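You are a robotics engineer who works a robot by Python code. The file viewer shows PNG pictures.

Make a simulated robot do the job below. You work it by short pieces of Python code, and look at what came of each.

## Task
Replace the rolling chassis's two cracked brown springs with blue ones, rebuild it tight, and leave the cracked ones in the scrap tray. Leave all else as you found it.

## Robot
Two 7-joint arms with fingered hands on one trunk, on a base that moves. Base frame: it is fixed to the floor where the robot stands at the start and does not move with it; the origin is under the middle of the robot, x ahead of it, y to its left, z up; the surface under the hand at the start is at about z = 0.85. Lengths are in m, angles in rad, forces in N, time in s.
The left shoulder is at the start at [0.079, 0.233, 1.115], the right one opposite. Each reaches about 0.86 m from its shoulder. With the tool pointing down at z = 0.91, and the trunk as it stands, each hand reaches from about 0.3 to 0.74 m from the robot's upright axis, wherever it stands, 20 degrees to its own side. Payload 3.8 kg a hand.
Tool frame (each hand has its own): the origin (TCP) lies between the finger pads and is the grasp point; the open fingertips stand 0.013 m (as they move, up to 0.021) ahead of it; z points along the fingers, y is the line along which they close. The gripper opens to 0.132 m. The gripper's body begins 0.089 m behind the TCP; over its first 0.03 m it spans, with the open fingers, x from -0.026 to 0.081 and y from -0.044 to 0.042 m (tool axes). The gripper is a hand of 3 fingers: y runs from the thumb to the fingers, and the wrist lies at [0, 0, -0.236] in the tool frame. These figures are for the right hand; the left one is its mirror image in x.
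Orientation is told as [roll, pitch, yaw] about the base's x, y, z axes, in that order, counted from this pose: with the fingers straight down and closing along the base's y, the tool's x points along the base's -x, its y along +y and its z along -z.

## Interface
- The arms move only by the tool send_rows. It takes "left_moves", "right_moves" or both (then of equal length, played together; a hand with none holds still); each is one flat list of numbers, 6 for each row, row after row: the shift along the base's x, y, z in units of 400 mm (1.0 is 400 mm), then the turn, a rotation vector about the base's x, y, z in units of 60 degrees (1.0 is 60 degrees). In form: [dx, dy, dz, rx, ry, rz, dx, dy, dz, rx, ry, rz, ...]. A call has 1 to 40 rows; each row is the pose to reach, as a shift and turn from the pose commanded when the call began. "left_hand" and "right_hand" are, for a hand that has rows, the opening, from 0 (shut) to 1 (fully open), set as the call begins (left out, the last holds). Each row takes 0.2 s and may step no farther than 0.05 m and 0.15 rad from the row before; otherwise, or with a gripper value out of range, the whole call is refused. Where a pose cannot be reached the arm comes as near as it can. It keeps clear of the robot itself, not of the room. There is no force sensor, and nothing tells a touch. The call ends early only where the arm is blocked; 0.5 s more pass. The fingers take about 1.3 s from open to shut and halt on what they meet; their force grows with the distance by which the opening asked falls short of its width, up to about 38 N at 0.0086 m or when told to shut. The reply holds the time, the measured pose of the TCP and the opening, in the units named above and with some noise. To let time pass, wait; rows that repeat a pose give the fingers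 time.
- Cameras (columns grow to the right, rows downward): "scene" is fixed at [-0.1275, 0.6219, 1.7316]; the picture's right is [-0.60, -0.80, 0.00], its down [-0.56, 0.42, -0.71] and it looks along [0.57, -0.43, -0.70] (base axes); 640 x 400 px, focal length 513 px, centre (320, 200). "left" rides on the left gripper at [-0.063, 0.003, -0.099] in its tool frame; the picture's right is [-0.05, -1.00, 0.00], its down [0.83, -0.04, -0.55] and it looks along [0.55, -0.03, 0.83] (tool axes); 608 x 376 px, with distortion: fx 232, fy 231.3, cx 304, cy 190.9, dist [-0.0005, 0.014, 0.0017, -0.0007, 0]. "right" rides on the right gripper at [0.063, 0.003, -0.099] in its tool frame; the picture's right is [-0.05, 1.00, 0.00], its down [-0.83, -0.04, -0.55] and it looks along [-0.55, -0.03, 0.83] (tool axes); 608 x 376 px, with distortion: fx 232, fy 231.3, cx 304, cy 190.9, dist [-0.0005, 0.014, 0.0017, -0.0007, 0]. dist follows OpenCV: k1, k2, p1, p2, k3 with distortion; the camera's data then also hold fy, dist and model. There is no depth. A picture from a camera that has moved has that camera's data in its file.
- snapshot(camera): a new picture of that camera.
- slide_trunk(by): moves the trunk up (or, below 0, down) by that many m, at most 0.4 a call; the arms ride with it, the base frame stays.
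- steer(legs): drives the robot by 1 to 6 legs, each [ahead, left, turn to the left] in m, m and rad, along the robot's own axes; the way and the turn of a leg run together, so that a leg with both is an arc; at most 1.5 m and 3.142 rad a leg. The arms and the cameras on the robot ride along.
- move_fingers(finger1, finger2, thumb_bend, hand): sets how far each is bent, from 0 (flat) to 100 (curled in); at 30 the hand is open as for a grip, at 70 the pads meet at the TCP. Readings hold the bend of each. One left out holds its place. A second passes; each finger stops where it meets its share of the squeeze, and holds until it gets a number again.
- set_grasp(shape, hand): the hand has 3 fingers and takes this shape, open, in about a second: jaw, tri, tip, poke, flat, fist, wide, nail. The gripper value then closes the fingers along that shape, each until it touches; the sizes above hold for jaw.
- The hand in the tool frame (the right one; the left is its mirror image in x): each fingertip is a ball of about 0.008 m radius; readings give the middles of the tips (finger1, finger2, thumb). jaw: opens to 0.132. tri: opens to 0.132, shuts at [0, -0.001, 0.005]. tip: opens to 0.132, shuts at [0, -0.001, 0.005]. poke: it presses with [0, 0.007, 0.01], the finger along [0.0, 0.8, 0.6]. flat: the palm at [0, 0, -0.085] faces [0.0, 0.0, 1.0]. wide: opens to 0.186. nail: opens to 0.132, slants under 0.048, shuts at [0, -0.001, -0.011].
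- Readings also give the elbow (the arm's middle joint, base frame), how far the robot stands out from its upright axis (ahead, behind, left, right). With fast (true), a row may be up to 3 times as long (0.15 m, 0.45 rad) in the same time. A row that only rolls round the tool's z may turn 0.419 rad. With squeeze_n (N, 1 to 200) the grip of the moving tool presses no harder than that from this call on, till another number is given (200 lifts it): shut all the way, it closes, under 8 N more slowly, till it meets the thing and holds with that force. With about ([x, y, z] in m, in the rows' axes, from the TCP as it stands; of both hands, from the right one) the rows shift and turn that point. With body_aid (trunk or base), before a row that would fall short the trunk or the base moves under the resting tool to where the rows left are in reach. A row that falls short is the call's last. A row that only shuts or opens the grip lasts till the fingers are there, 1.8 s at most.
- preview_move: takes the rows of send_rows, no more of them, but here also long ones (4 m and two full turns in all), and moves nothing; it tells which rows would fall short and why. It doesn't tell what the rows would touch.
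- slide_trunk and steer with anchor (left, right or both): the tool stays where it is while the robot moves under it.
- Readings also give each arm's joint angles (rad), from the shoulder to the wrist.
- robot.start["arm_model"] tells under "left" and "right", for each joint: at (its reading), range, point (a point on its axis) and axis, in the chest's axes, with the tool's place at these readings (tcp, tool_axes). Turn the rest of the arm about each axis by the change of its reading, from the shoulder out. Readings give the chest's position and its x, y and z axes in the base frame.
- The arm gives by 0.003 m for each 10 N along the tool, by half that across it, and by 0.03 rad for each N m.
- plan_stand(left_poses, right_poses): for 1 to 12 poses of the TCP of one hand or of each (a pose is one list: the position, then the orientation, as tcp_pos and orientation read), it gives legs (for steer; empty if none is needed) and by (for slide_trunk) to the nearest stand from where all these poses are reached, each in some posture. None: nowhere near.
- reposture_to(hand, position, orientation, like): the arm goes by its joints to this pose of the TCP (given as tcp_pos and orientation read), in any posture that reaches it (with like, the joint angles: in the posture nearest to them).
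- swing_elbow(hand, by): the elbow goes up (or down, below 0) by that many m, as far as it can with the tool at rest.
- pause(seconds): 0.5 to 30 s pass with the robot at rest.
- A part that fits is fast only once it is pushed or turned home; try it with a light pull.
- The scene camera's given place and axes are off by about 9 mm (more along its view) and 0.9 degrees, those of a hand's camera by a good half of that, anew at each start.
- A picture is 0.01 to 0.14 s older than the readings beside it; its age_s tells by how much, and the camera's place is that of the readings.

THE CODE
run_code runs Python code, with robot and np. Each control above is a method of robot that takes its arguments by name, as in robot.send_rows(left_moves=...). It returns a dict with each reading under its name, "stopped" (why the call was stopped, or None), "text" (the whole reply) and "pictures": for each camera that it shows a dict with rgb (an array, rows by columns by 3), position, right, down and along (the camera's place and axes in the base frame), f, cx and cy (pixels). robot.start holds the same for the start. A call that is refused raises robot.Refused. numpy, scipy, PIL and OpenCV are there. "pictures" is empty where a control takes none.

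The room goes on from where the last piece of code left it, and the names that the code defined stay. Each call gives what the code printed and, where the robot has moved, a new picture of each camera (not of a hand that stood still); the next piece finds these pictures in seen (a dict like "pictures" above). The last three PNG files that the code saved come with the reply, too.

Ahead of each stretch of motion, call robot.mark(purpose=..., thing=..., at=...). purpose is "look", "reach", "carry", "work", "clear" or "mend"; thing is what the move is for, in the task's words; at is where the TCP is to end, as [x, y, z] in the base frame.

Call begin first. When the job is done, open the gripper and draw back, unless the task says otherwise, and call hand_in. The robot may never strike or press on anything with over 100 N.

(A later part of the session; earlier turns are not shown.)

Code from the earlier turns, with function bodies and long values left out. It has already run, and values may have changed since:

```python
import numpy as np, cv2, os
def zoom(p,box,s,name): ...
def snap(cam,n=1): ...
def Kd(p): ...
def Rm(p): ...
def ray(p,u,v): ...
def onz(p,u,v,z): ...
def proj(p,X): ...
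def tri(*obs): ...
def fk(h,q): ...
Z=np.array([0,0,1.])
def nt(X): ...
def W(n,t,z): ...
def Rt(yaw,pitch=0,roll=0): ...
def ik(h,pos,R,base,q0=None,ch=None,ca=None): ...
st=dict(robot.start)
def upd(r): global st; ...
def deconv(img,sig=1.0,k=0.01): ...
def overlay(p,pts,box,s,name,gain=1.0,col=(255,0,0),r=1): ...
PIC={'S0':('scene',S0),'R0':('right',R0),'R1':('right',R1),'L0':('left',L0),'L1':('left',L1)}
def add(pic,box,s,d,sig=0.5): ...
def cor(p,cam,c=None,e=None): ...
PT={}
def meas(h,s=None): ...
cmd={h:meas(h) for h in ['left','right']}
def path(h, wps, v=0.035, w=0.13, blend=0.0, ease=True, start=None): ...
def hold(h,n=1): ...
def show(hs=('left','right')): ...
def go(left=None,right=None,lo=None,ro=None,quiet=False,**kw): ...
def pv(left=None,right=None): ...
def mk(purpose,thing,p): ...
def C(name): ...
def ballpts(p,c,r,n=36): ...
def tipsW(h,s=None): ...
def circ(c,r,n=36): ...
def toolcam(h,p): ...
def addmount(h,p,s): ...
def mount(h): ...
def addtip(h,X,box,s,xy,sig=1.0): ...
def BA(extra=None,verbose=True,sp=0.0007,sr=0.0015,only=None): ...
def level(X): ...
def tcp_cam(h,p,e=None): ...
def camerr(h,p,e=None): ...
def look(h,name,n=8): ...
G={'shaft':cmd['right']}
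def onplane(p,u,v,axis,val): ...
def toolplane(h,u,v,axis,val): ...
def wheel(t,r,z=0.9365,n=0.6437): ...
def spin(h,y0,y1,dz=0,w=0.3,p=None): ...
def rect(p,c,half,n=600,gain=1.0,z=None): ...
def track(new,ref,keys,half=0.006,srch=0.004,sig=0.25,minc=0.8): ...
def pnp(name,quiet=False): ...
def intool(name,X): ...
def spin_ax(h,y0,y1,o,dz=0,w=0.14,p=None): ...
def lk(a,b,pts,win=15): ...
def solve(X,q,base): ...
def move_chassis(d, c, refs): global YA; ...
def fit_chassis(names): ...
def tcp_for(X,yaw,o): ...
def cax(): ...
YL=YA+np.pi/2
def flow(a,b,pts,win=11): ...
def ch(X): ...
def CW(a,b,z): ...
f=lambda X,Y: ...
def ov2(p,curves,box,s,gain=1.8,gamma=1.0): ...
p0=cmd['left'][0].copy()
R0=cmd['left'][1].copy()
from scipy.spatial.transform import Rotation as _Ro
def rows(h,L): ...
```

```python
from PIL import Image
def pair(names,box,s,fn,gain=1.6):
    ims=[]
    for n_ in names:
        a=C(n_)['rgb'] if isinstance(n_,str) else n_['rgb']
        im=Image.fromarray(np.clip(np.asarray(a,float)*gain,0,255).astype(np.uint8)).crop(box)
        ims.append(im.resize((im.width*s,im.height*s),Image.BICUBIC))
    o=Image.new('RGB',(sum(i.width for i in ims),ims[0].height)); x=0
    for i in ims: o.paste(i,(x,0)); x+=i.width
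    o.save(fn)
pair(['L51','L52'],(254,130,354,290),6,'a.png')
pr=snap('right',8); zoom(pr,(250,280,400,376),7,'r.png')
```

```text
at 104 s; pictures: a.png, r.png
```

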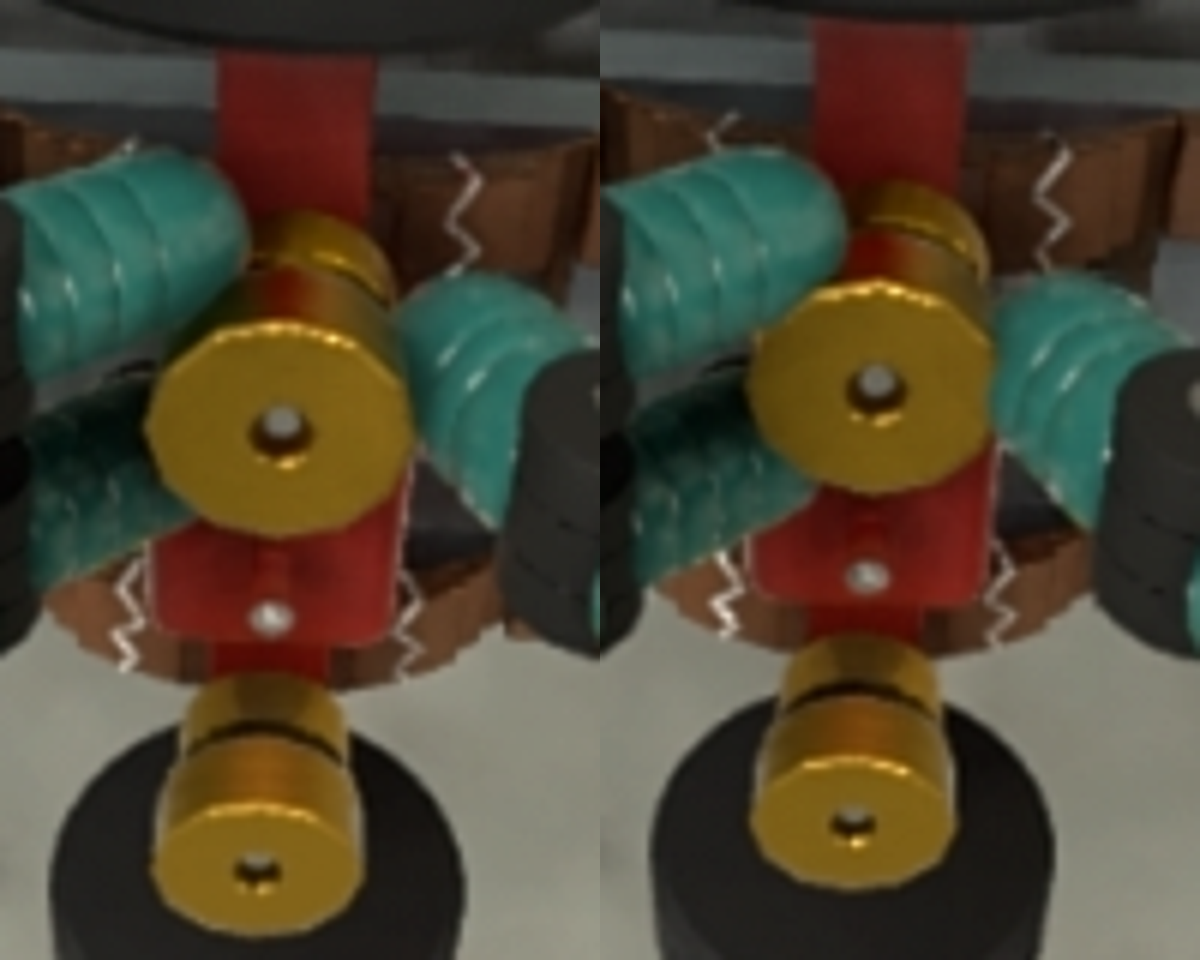

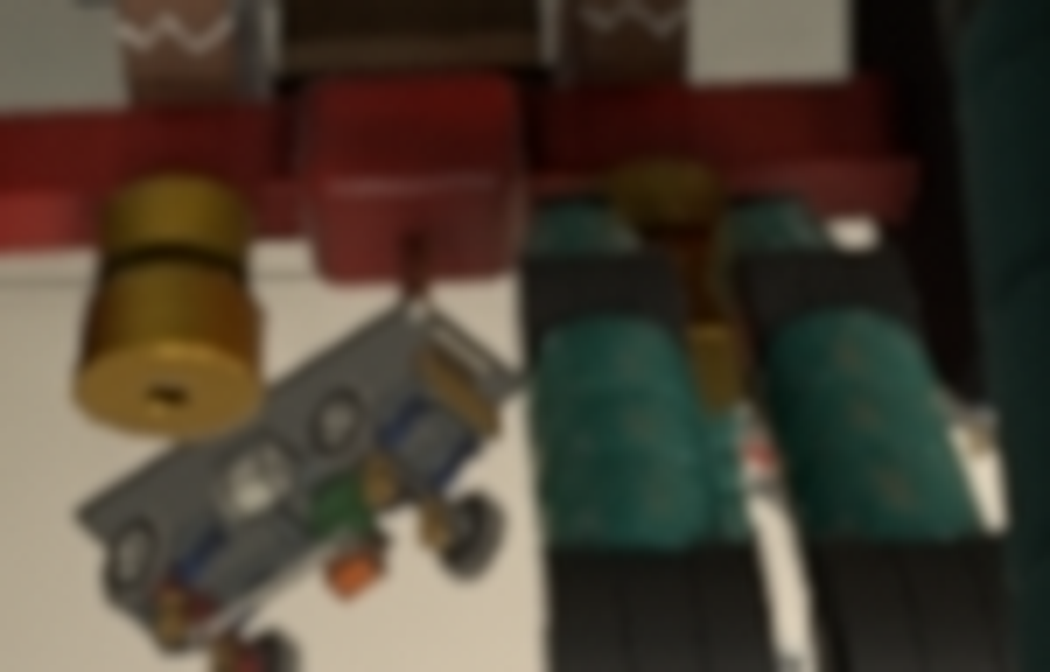

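```python
names=['R0','R1','L0','L1','R2','L2','R3','L3','R6','R7','R30','R35','R36','R41','L36','L49']
ims=[Image.fromarray(np.asarray(C(n_)['rgb']).astype(np.uint8)).resize((456,282)) for n_ in names]
from PIL import ImageDraw
o=Image.new('RGB',(456*4,282*4))
for i,im in enumerate(ims):
    ImageDraw.Draw(im).text((5,5),names[i],fill=(255,0,0)); o.paste(im,(456*(i%4),282*(i//4)))
o.save('a.png')
p=snap('scene',24)
zoom(p,(170,0,330,175),7,'s.png')
```

```text
at 104 s; pictures: a.png, s.png
```

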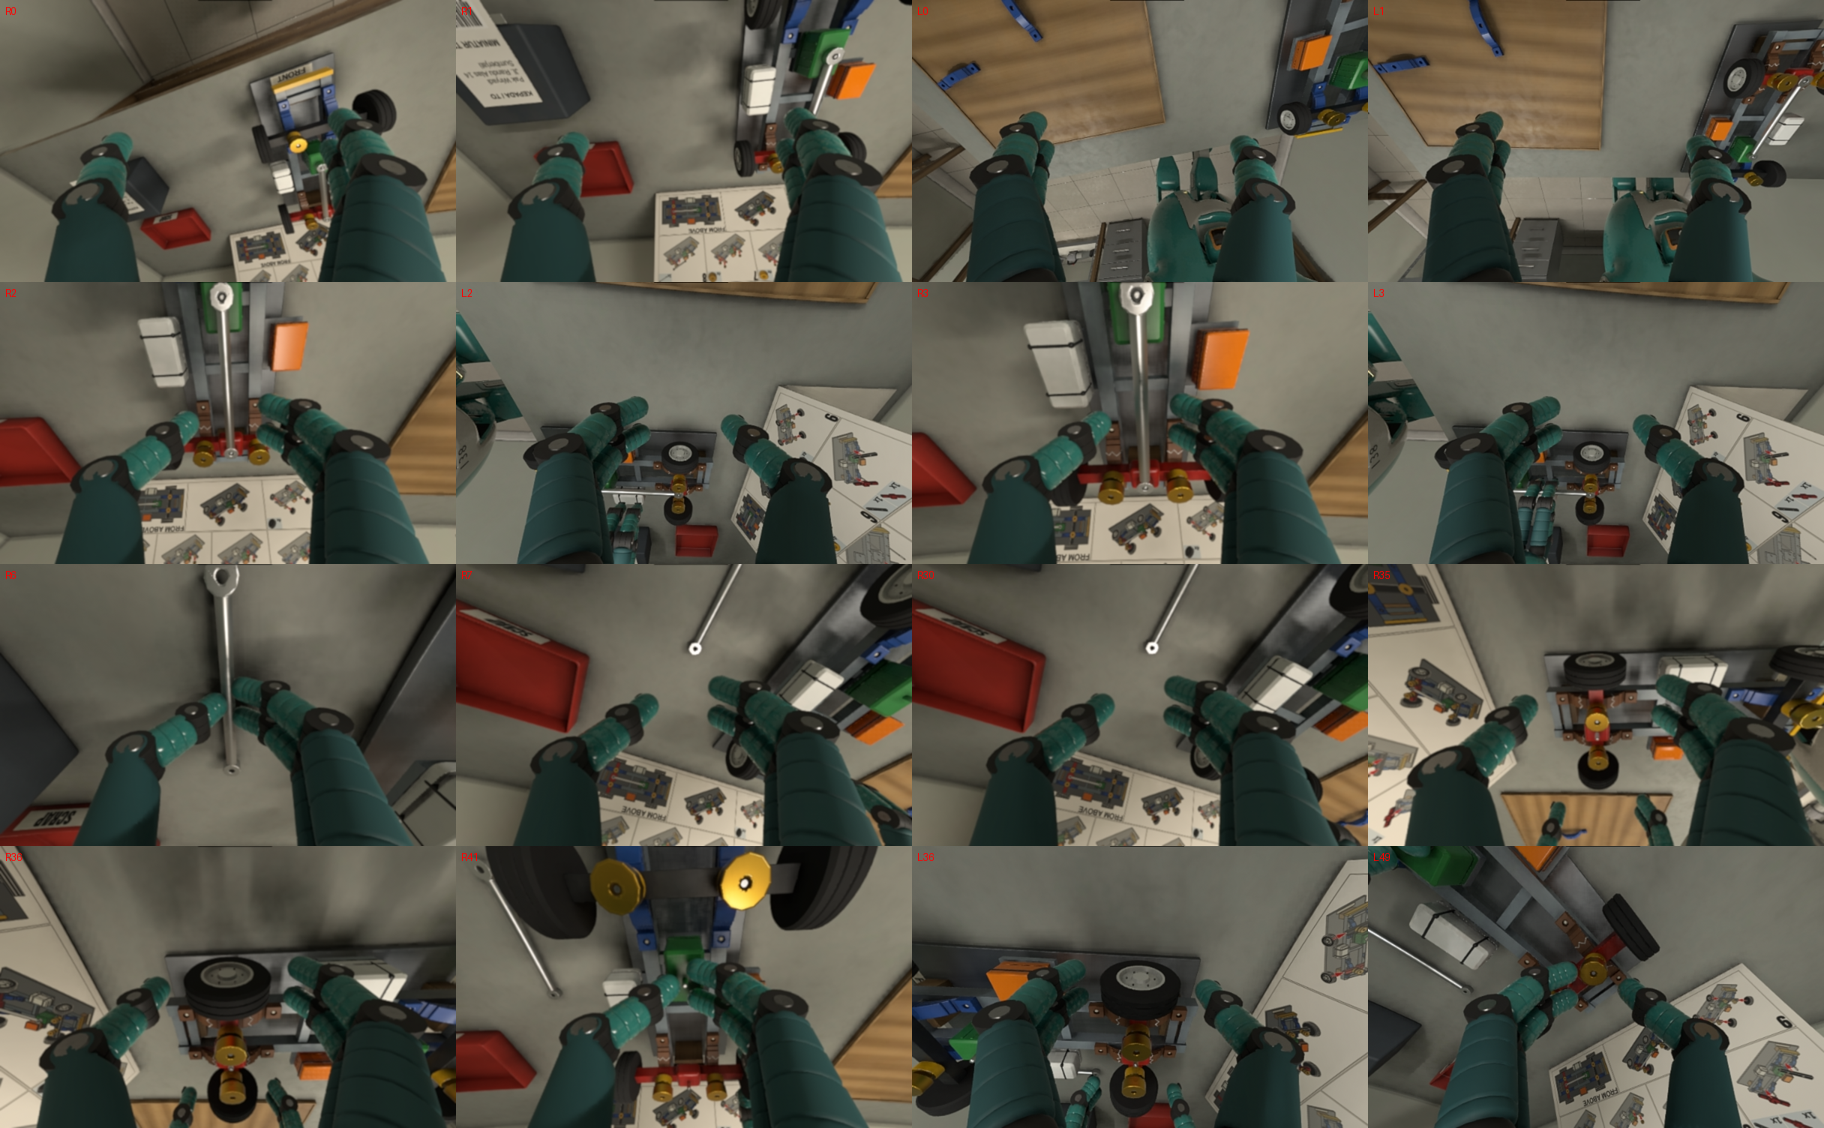

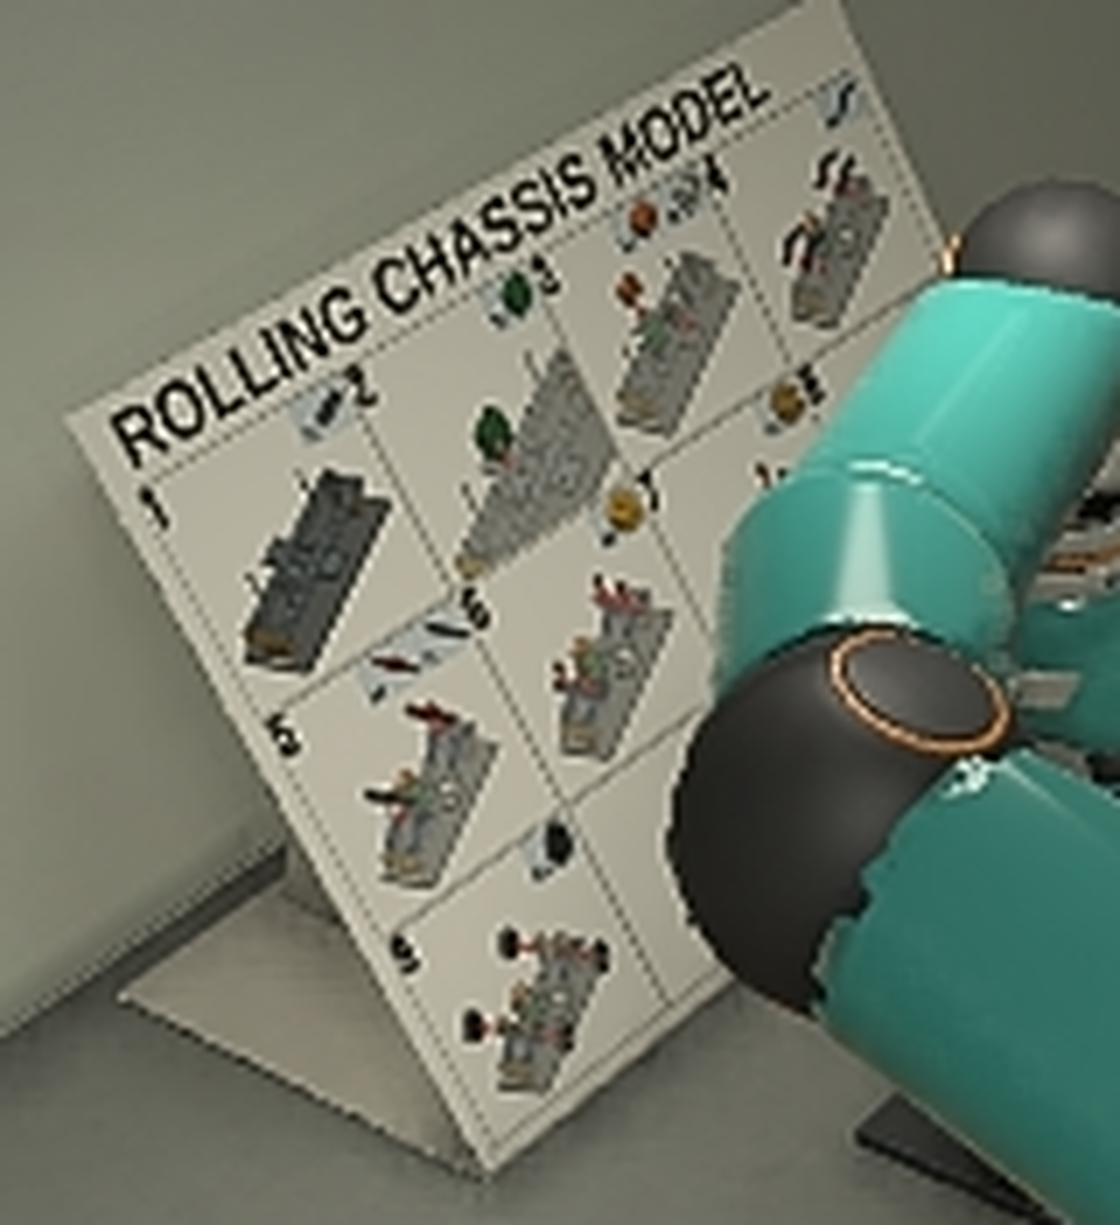

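```python
look('left','L52b')
r=robot.pause(seconds=2.0); upd(r)
look('left','L53')
print(np.round((np.array(st['left_tcp_pos'])-cmd['left'][0])*1e3,1), st['left_fingertips'],st['time'])
pair(['L52','L53'],(254,130,354,290),5,'a.png')
```

```text
L52b cam err [-0.   0.2 -4.3] [-0.0007 -0.0005  0.0047]
L53 cam err [ 0.2  0.2 -4.5] [-0.0008  0.0004  0.0053]
[ 1.  -0.1 -3.4] [[-0.012, 0.0141, 0.0056], [0.0118, 0.0143, 0.0047], [0.0007, -0.0137, 0.0033]] 106.3
at 106 s; pictures: scene, a.png
```

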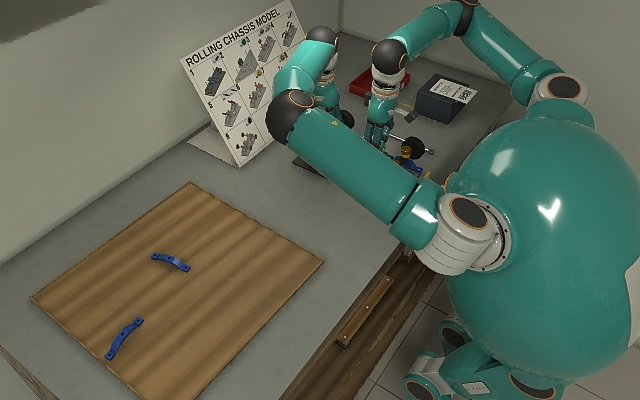

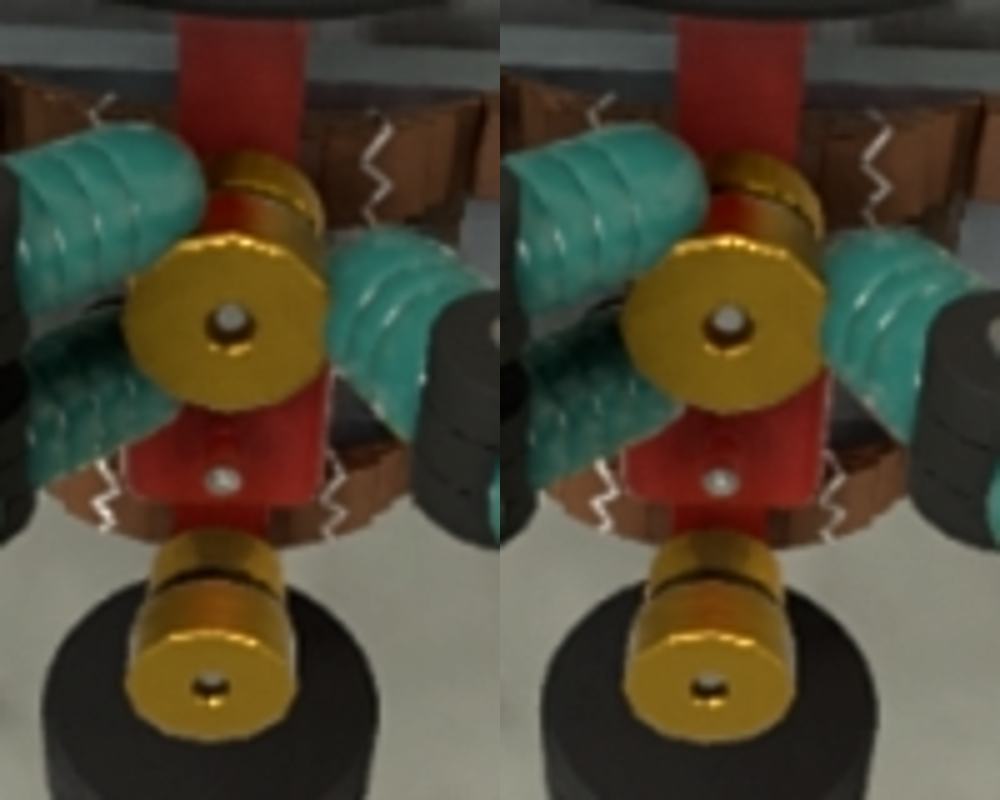

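```python
def big(n_,box,s,rot=0,gain=1.2):
    a=np.clip(np.asarray(C(n_)['rgb'],float)*gain,0,255).astype(np.uint8)
    im=Image.fromarray(a).crop(box); im=im.resize((im.width*s,im.height*s),Image.LANCZOS)
    return im.rotate(rot,expand=True)
big('R1',(260,250,480,376),6,180).save('a.png')
big('L49',(230,150,608,376),4,180).save('b.png')
big('L53',(430,0,608,376),4,90).save('c.png')
```

```text
at 106 s; pictures: a.png, b.png, c.png
```

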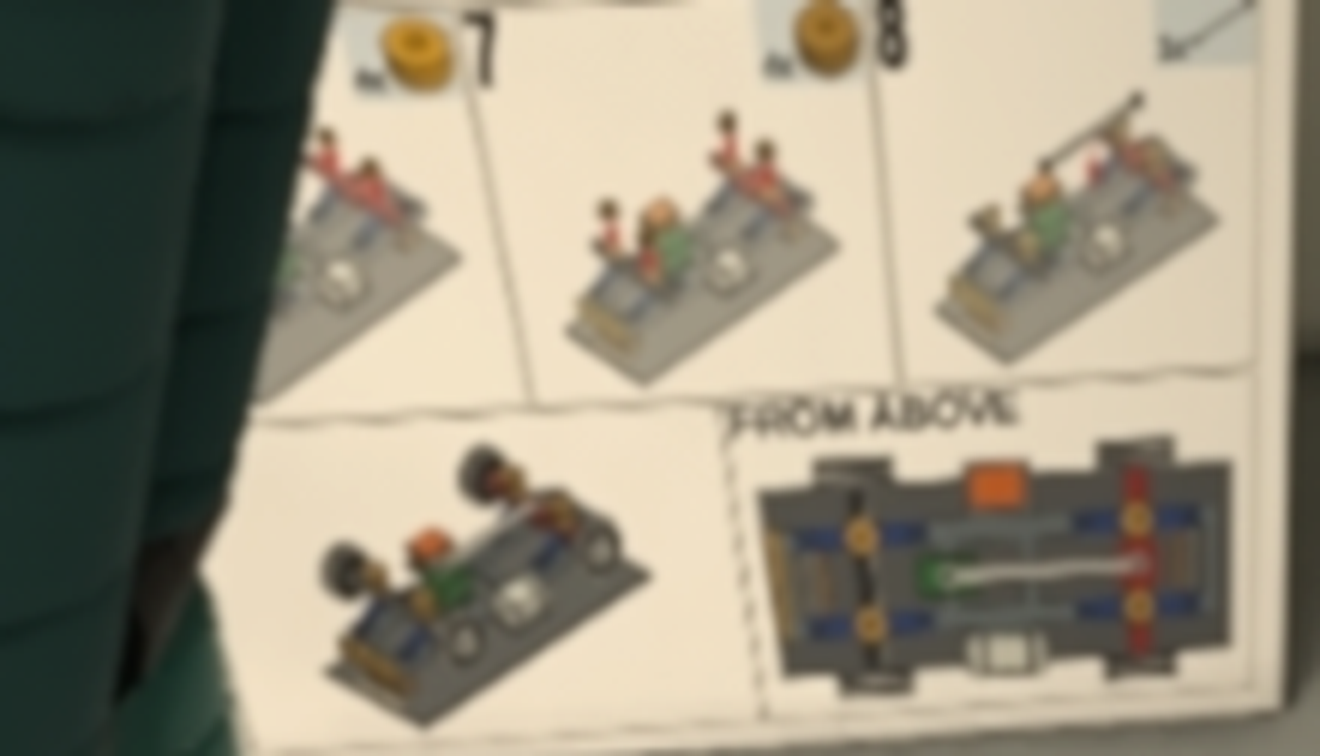

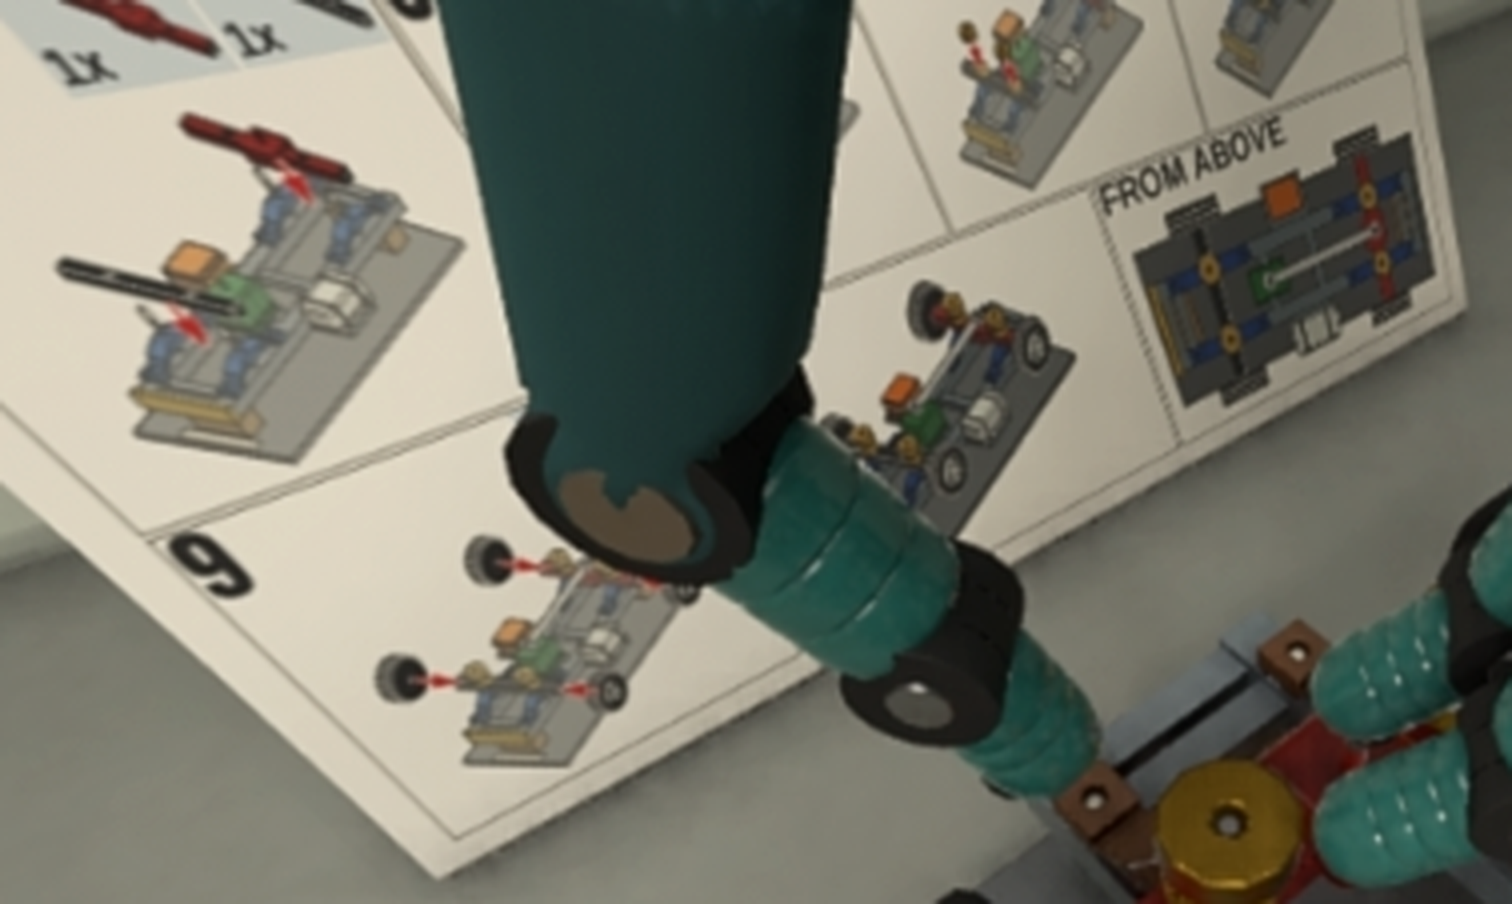

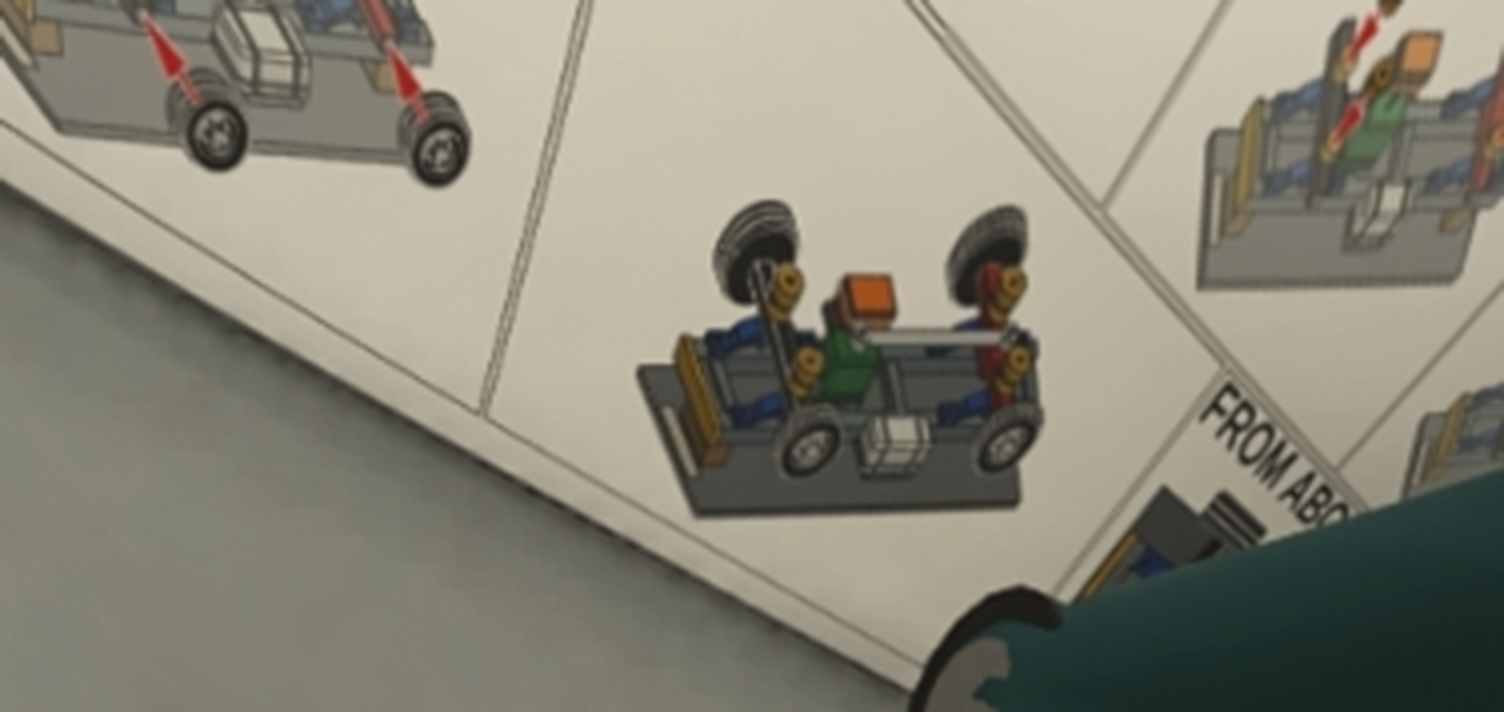

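```python
p1=cmd['left'][0].copy()
mk('work','left rear nut',p1+Z*0.003)
r=go(left=hold('left',4),lo=0.0,squeeze_n=200)
look('left','L54')
r=go(left=path('left',[(p1+Z*0.003,R0)],v=0.0015))
look('left','L55')
pair(['L53','L54','L55'],(254,130,354,290),4,'a.png')
```

```text
left ntz [ 0.639  -0.1917  0.9603] err mm [ 0.9 -0.3 -3.4] rot err [-0.001  0.001  0.004] w 0.0128 tips [[-0.012, 0.0141, 0.0056], [0.0118, 0.0143, 0.0047], [0.0007, -0.0137, 0.0033]] q [2.234, 0.637, -1.545, 1.353, -1.232, 1.484, 1.241]
L54 cam err [ 0.2  0.2 -4.6] [-0.0007  0.0007  0.0054]
left ntz [ 0.639  -0.1917  0.961 ] err mm [ 0.9 -0.3 -5.7] rot err [-0.001  0.003  0.004] w 0.0129 tips [[-0.012, 0.0141, 0.0056], [0.0118, 0.0143, 0.0047], [0.0007, -0.0137, 0.0033]] q [2.236, 0.637, -1.543, 1.351, -1.23, 1.487, 1.241]
L55 cam err [ 0.3  0.3 -6.8] [0.0001 0.0014 0.0053]
at 108 s; pictures: scene, a.png
```

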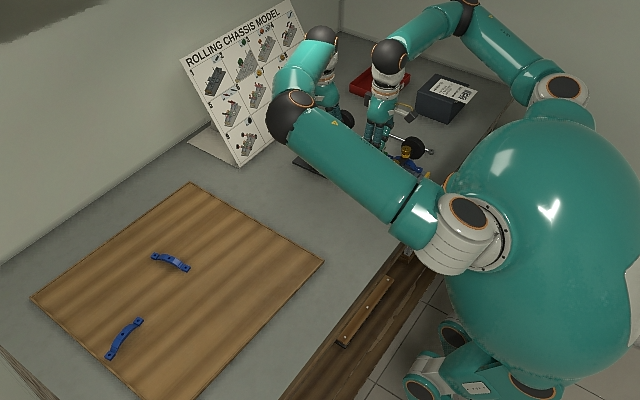

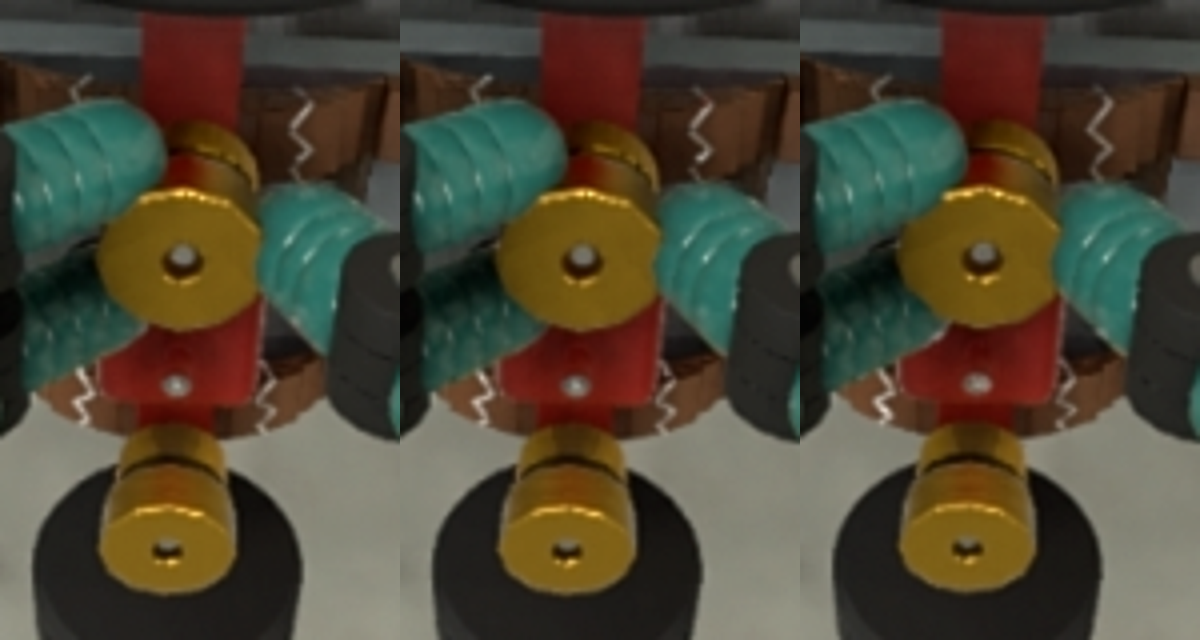

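```python
p1=cmd['left'][0].copy()
mk('work','left rear nut',p1+Z*0.003)
r=go(left=path('left',[(p1+Z*0.003,R0)],v=0.001))
look('left','L56')
pair(['L55','L56'],(254,130,354,290),5,'a.png')
```

```text
left ntz [ 0.6383 -0.1912  0.9632] err mm [ 0.3  0.3 -6.5] rot err [-0.001  0.001  0.004] w 0.0131 tips [[-0.012, 0.0141, 0.0056], [0.0118, 0.0143, 0.0047], [0.0007, -0.0137, 0.0033]] q [2.239, 0.639, -1.541, 1.351, -1.229, 1.491, 1.241]
L56 cam err [-0.2 -1.8 -7. ] [-0.0015  0.0005  0.0052]
at 109 s; pictures: scene, a.png
```

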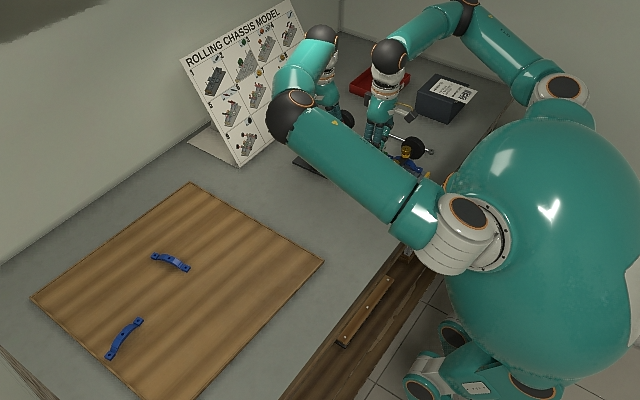

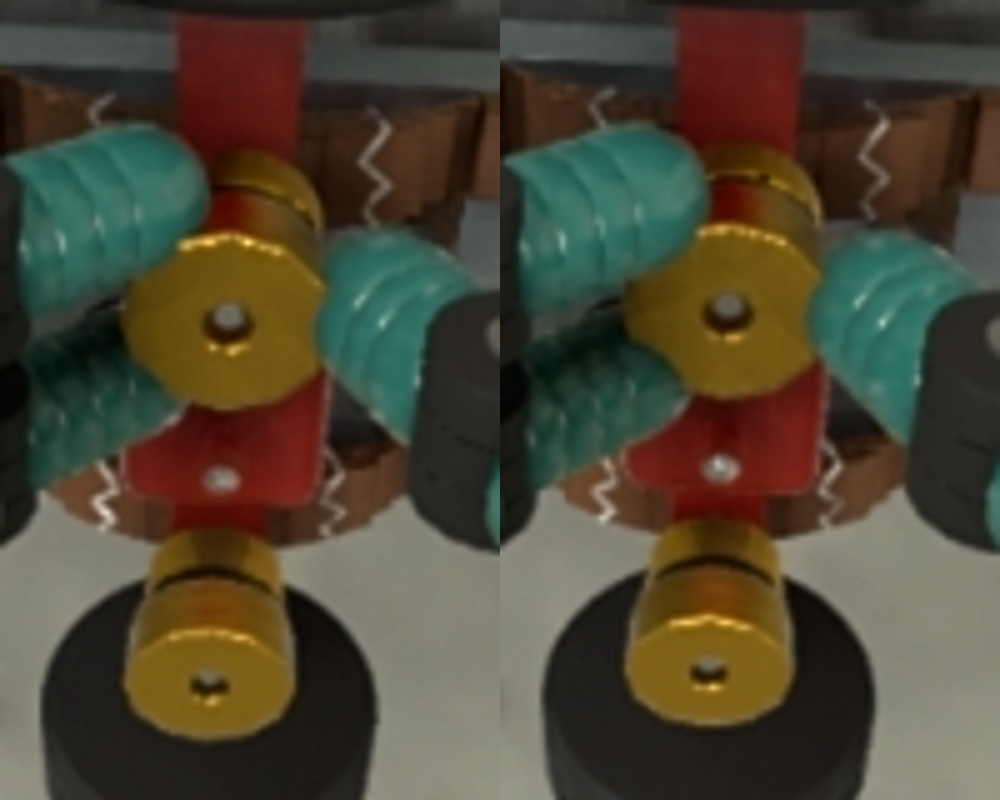

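```python
p1=cmd['left'][0].copy()-Z*0.0065
G['nut_tw0']=p1.copy()
o=np.array([-0.0003,0.0023,0.0])
axis_pt=p1+Rt(YL)@o
def twist_pose(deg,xs):
    R=Rt(YL+np.radians(deg)) if YL<7 else Rt(YL+deg)
    return (axis_pt-R@o+R@np.array([xs,0,0]),R)
print(YL,np.round(twist_pose(0,0)[1]-R0,4))
L=[twist_pose(0,0)]+[twist_pose(d,min(d/14,1)*0.0025) for d in (3,8,14,20)]
mk('work','left rear nut',L[-1][0])
r=go(left=L)
look('left','L57')
pair(['L56','L57'],(254,130,354,290),5,'a.png')
```

```text
1.8998915660958606 [[0. 0. 0.]
 [0. 0. 0.]
 [0. 0. 0.]]
left ntz [ 0.6381 -0.1893  0.9621] err mm [-0.8  3.6 -1.1] rot err [ 0.004 -0.003 -0.009] w 0.0134 tips [[-0.0117, 0.0123, 0.0054], [0.012, 0.0161, 0.0049], [-0.0001, -0.0133, 0.0034]] q [2.269, 0.637, -1.595, 1.349, -1.194, 1.459, 1.566]
L57 cam err [-0.5  3.  -1.5] [ 0.0047 -0.0006 -0.0081]
at 111 s; pictures: scene, left, a.png
```

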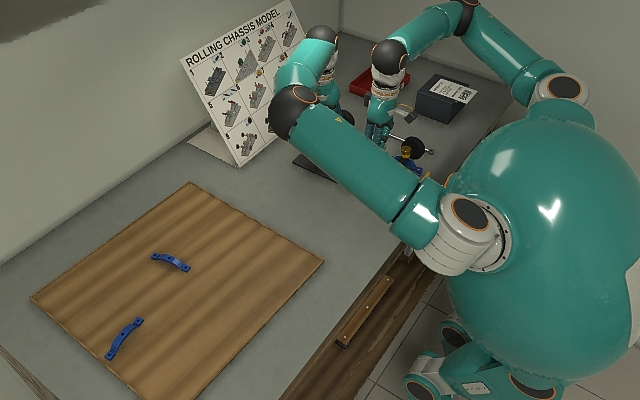

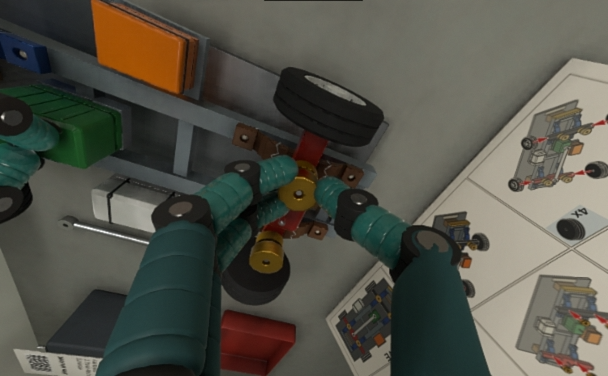

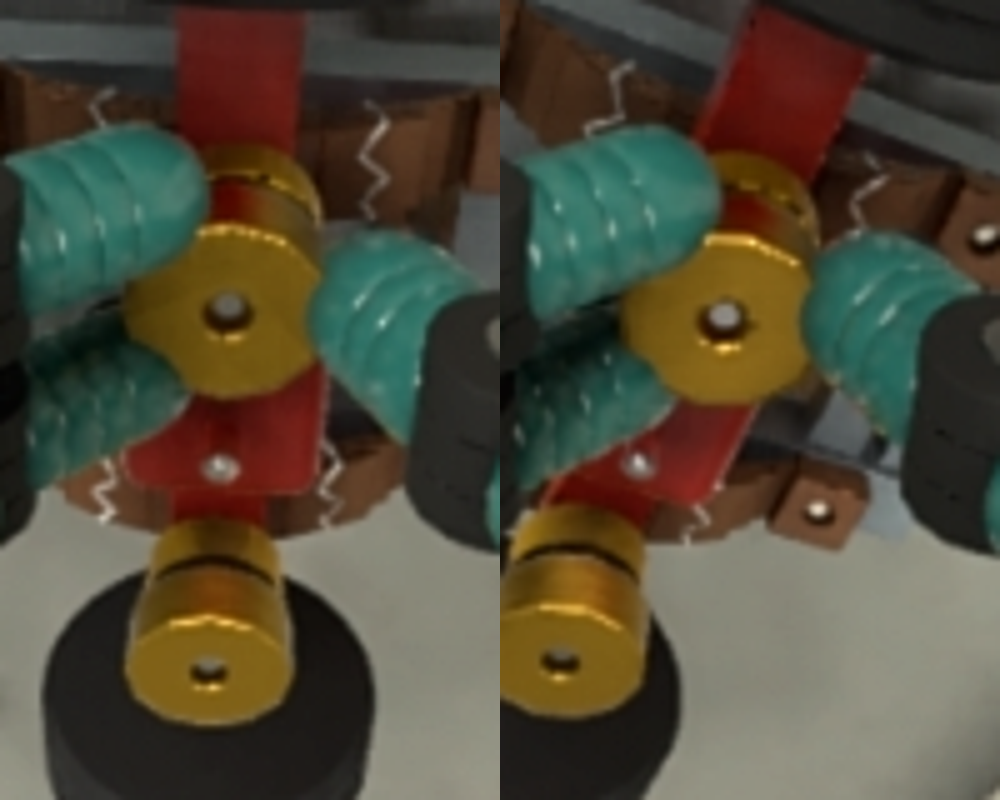

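```python
import cv2
def topview(n_,c,half=0.016,n=480,gain=1.6):
    p=C(n_); A,B=cax()[0],cax()[1]
    g=np.linspace(-half,half,n); U,V=np.meshgrid(g,g)
    X=c[None,None,:]+(-V)[...,None]*A+(-U)[...,None]*B
    uv=np.array([proj(p,x) for x in X[::8,::8].reshape(-1,3)]).reshape(n//8,n//8,2).astype(np.float32)
    gi=np.arange(n)/8.0
    from scipy.ndimage import map_coordinates
    I,J=np.meshgrid(gi,gi,indexing='ij')
    mu=map_coordinates(uv[...,0],[I,J],order=1,mode='nearest'); mv=map_coordinates(uv[...,1],[I,J],order=1,mode='nearest')
    return np.clip(cv2.remap(np.asarray(p['rgb'],np.float32),mu.astype(np.float32),mv.astype(np.float32),cv2.INTER_CUBIC)*gain,0,255).astype(np.uint8)
print(cax(),PT['nRL'])
Image.fromarray(np.hstack([topview(n_,PT['nRL']) for n_ in ('L51','L56','L57')])).save('a.png')
```

```text
(array([0.9463, 0.3232, 0.    ]), array([-0.3232,  0.9463,  0.    ])) [0.6635 0.0019 0.9628]
at 111 s; pictures: a.png
```

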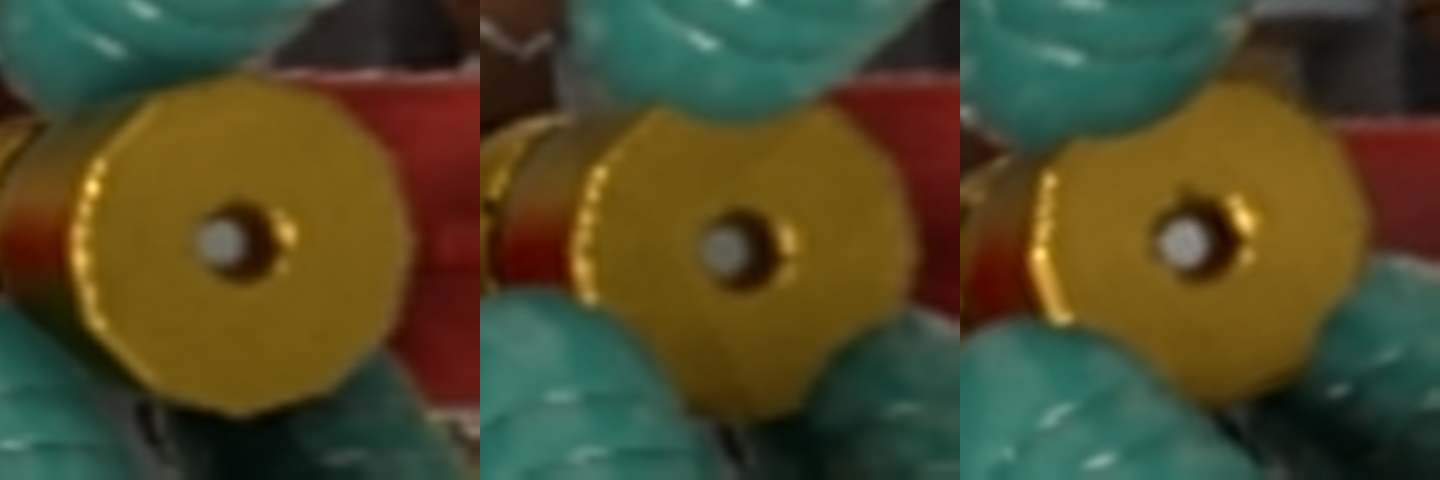

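```python
L=[twist_pose(d,0.0025) for d in (27,35,43)]
mk('work','left rear nut',L[-1][0])
r=go(left=L)
look('left','L58')
Image.fromarray(np.hstack([topview(n_,PT['nRL']) for n_ in ('L56','L57','L58')])).save('a.png')
```

```text
left ntz [ 0.637  -0.1875  0.9613] err mm [-2.3  4.  -1.9] rot err [ 0.004  0.008 -0.004] w 0.0134 tips [[-0.0117, 0.0123, 0.0054], [0.012, 0.0161, 0.0049], [-0.0001, -0.0133, 0.0034]] q [2.288, 0.637, -1.632, 1.347, -1.159, 1.442, 1.957]
L58 cam err [-2.4  2.4 -2.4] [ 0.0039  0.0052 -0.0031]
at 112 s; pictures: scene, left, a.png
```

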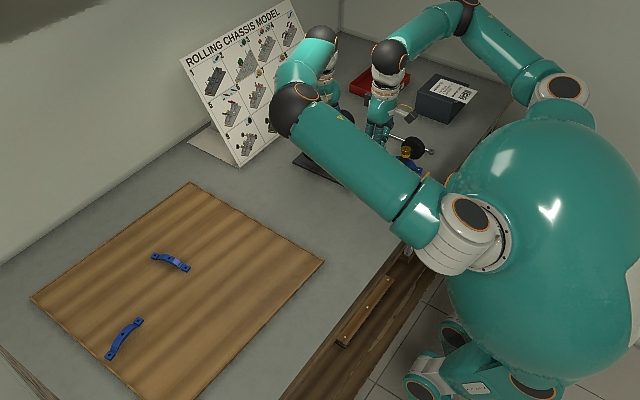

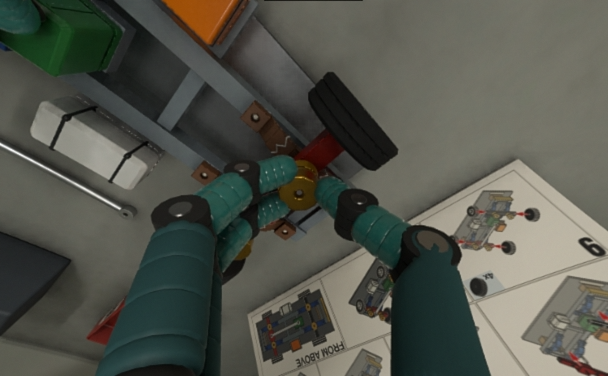

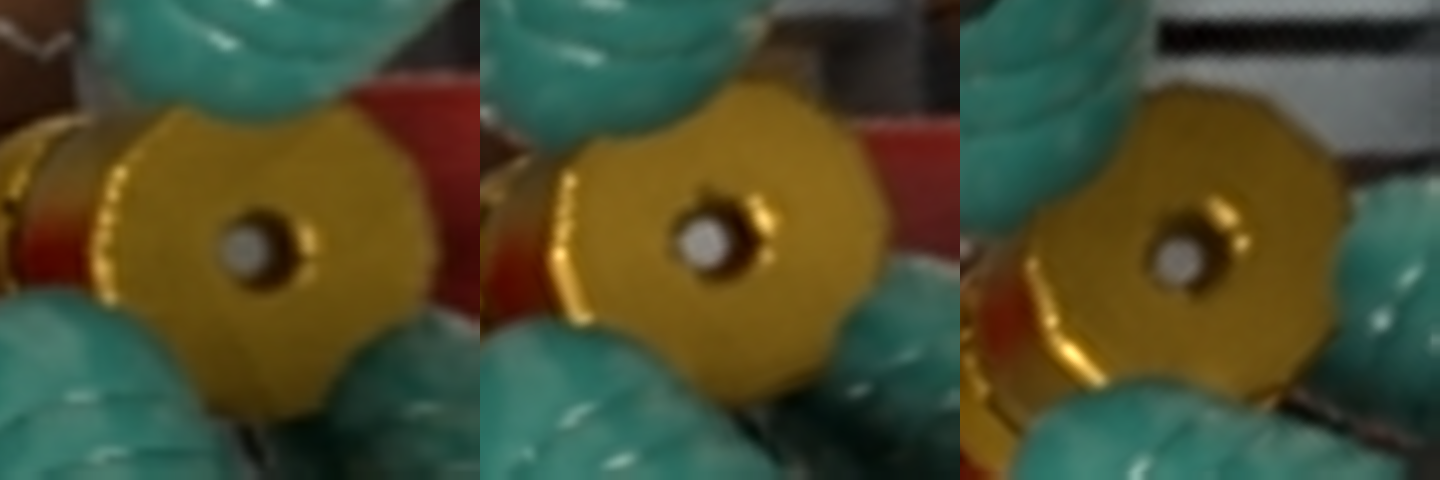

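```python
pair(['L57','L58'],(272,155,328,220),12,'a.png',gain=2.0)
```

```text
at 112 s; pictures: a.png
```

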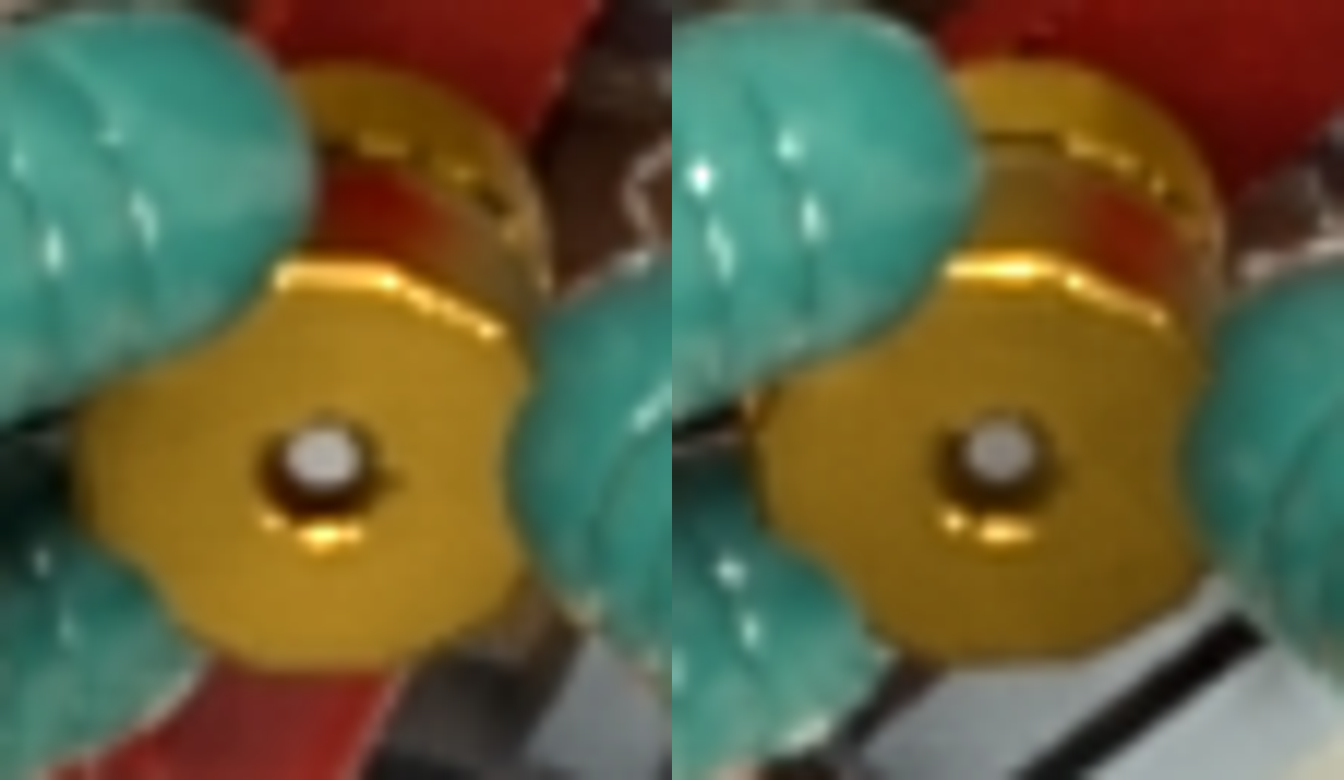

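```python
L=[twist_pose(d,x) for d,x in ((58,0.002),(73,0.0015),(88,0.001))]
mk('work','left rear nut',L[-1][0])
r=go(left=L)
look('left','L59')
pair(['L58','L59'],(272,155,328,220),12,'a.png',gain=2.0)
```

```text
left ntz [ 0.634  -0.1888  0.9618] err mm [-3.   0.1 -1.4] rot err [-0.001  0.005 -0.008] w 0.0134 tips [[-0.0117, 0.0123, 0.0054], [0.0124, 0.0155, 0.0045], [-0.0001, -0.0133, 0.0034]] q [2.34, 0.642, -1.714, 1.368, -1.096, 1.384, 2.726]
L59 cam err [-3.3 -1.2 -1.9] [-0.0023  0.0057 -0.0081]
at 113 s; pictures: scene, left, a.png
```

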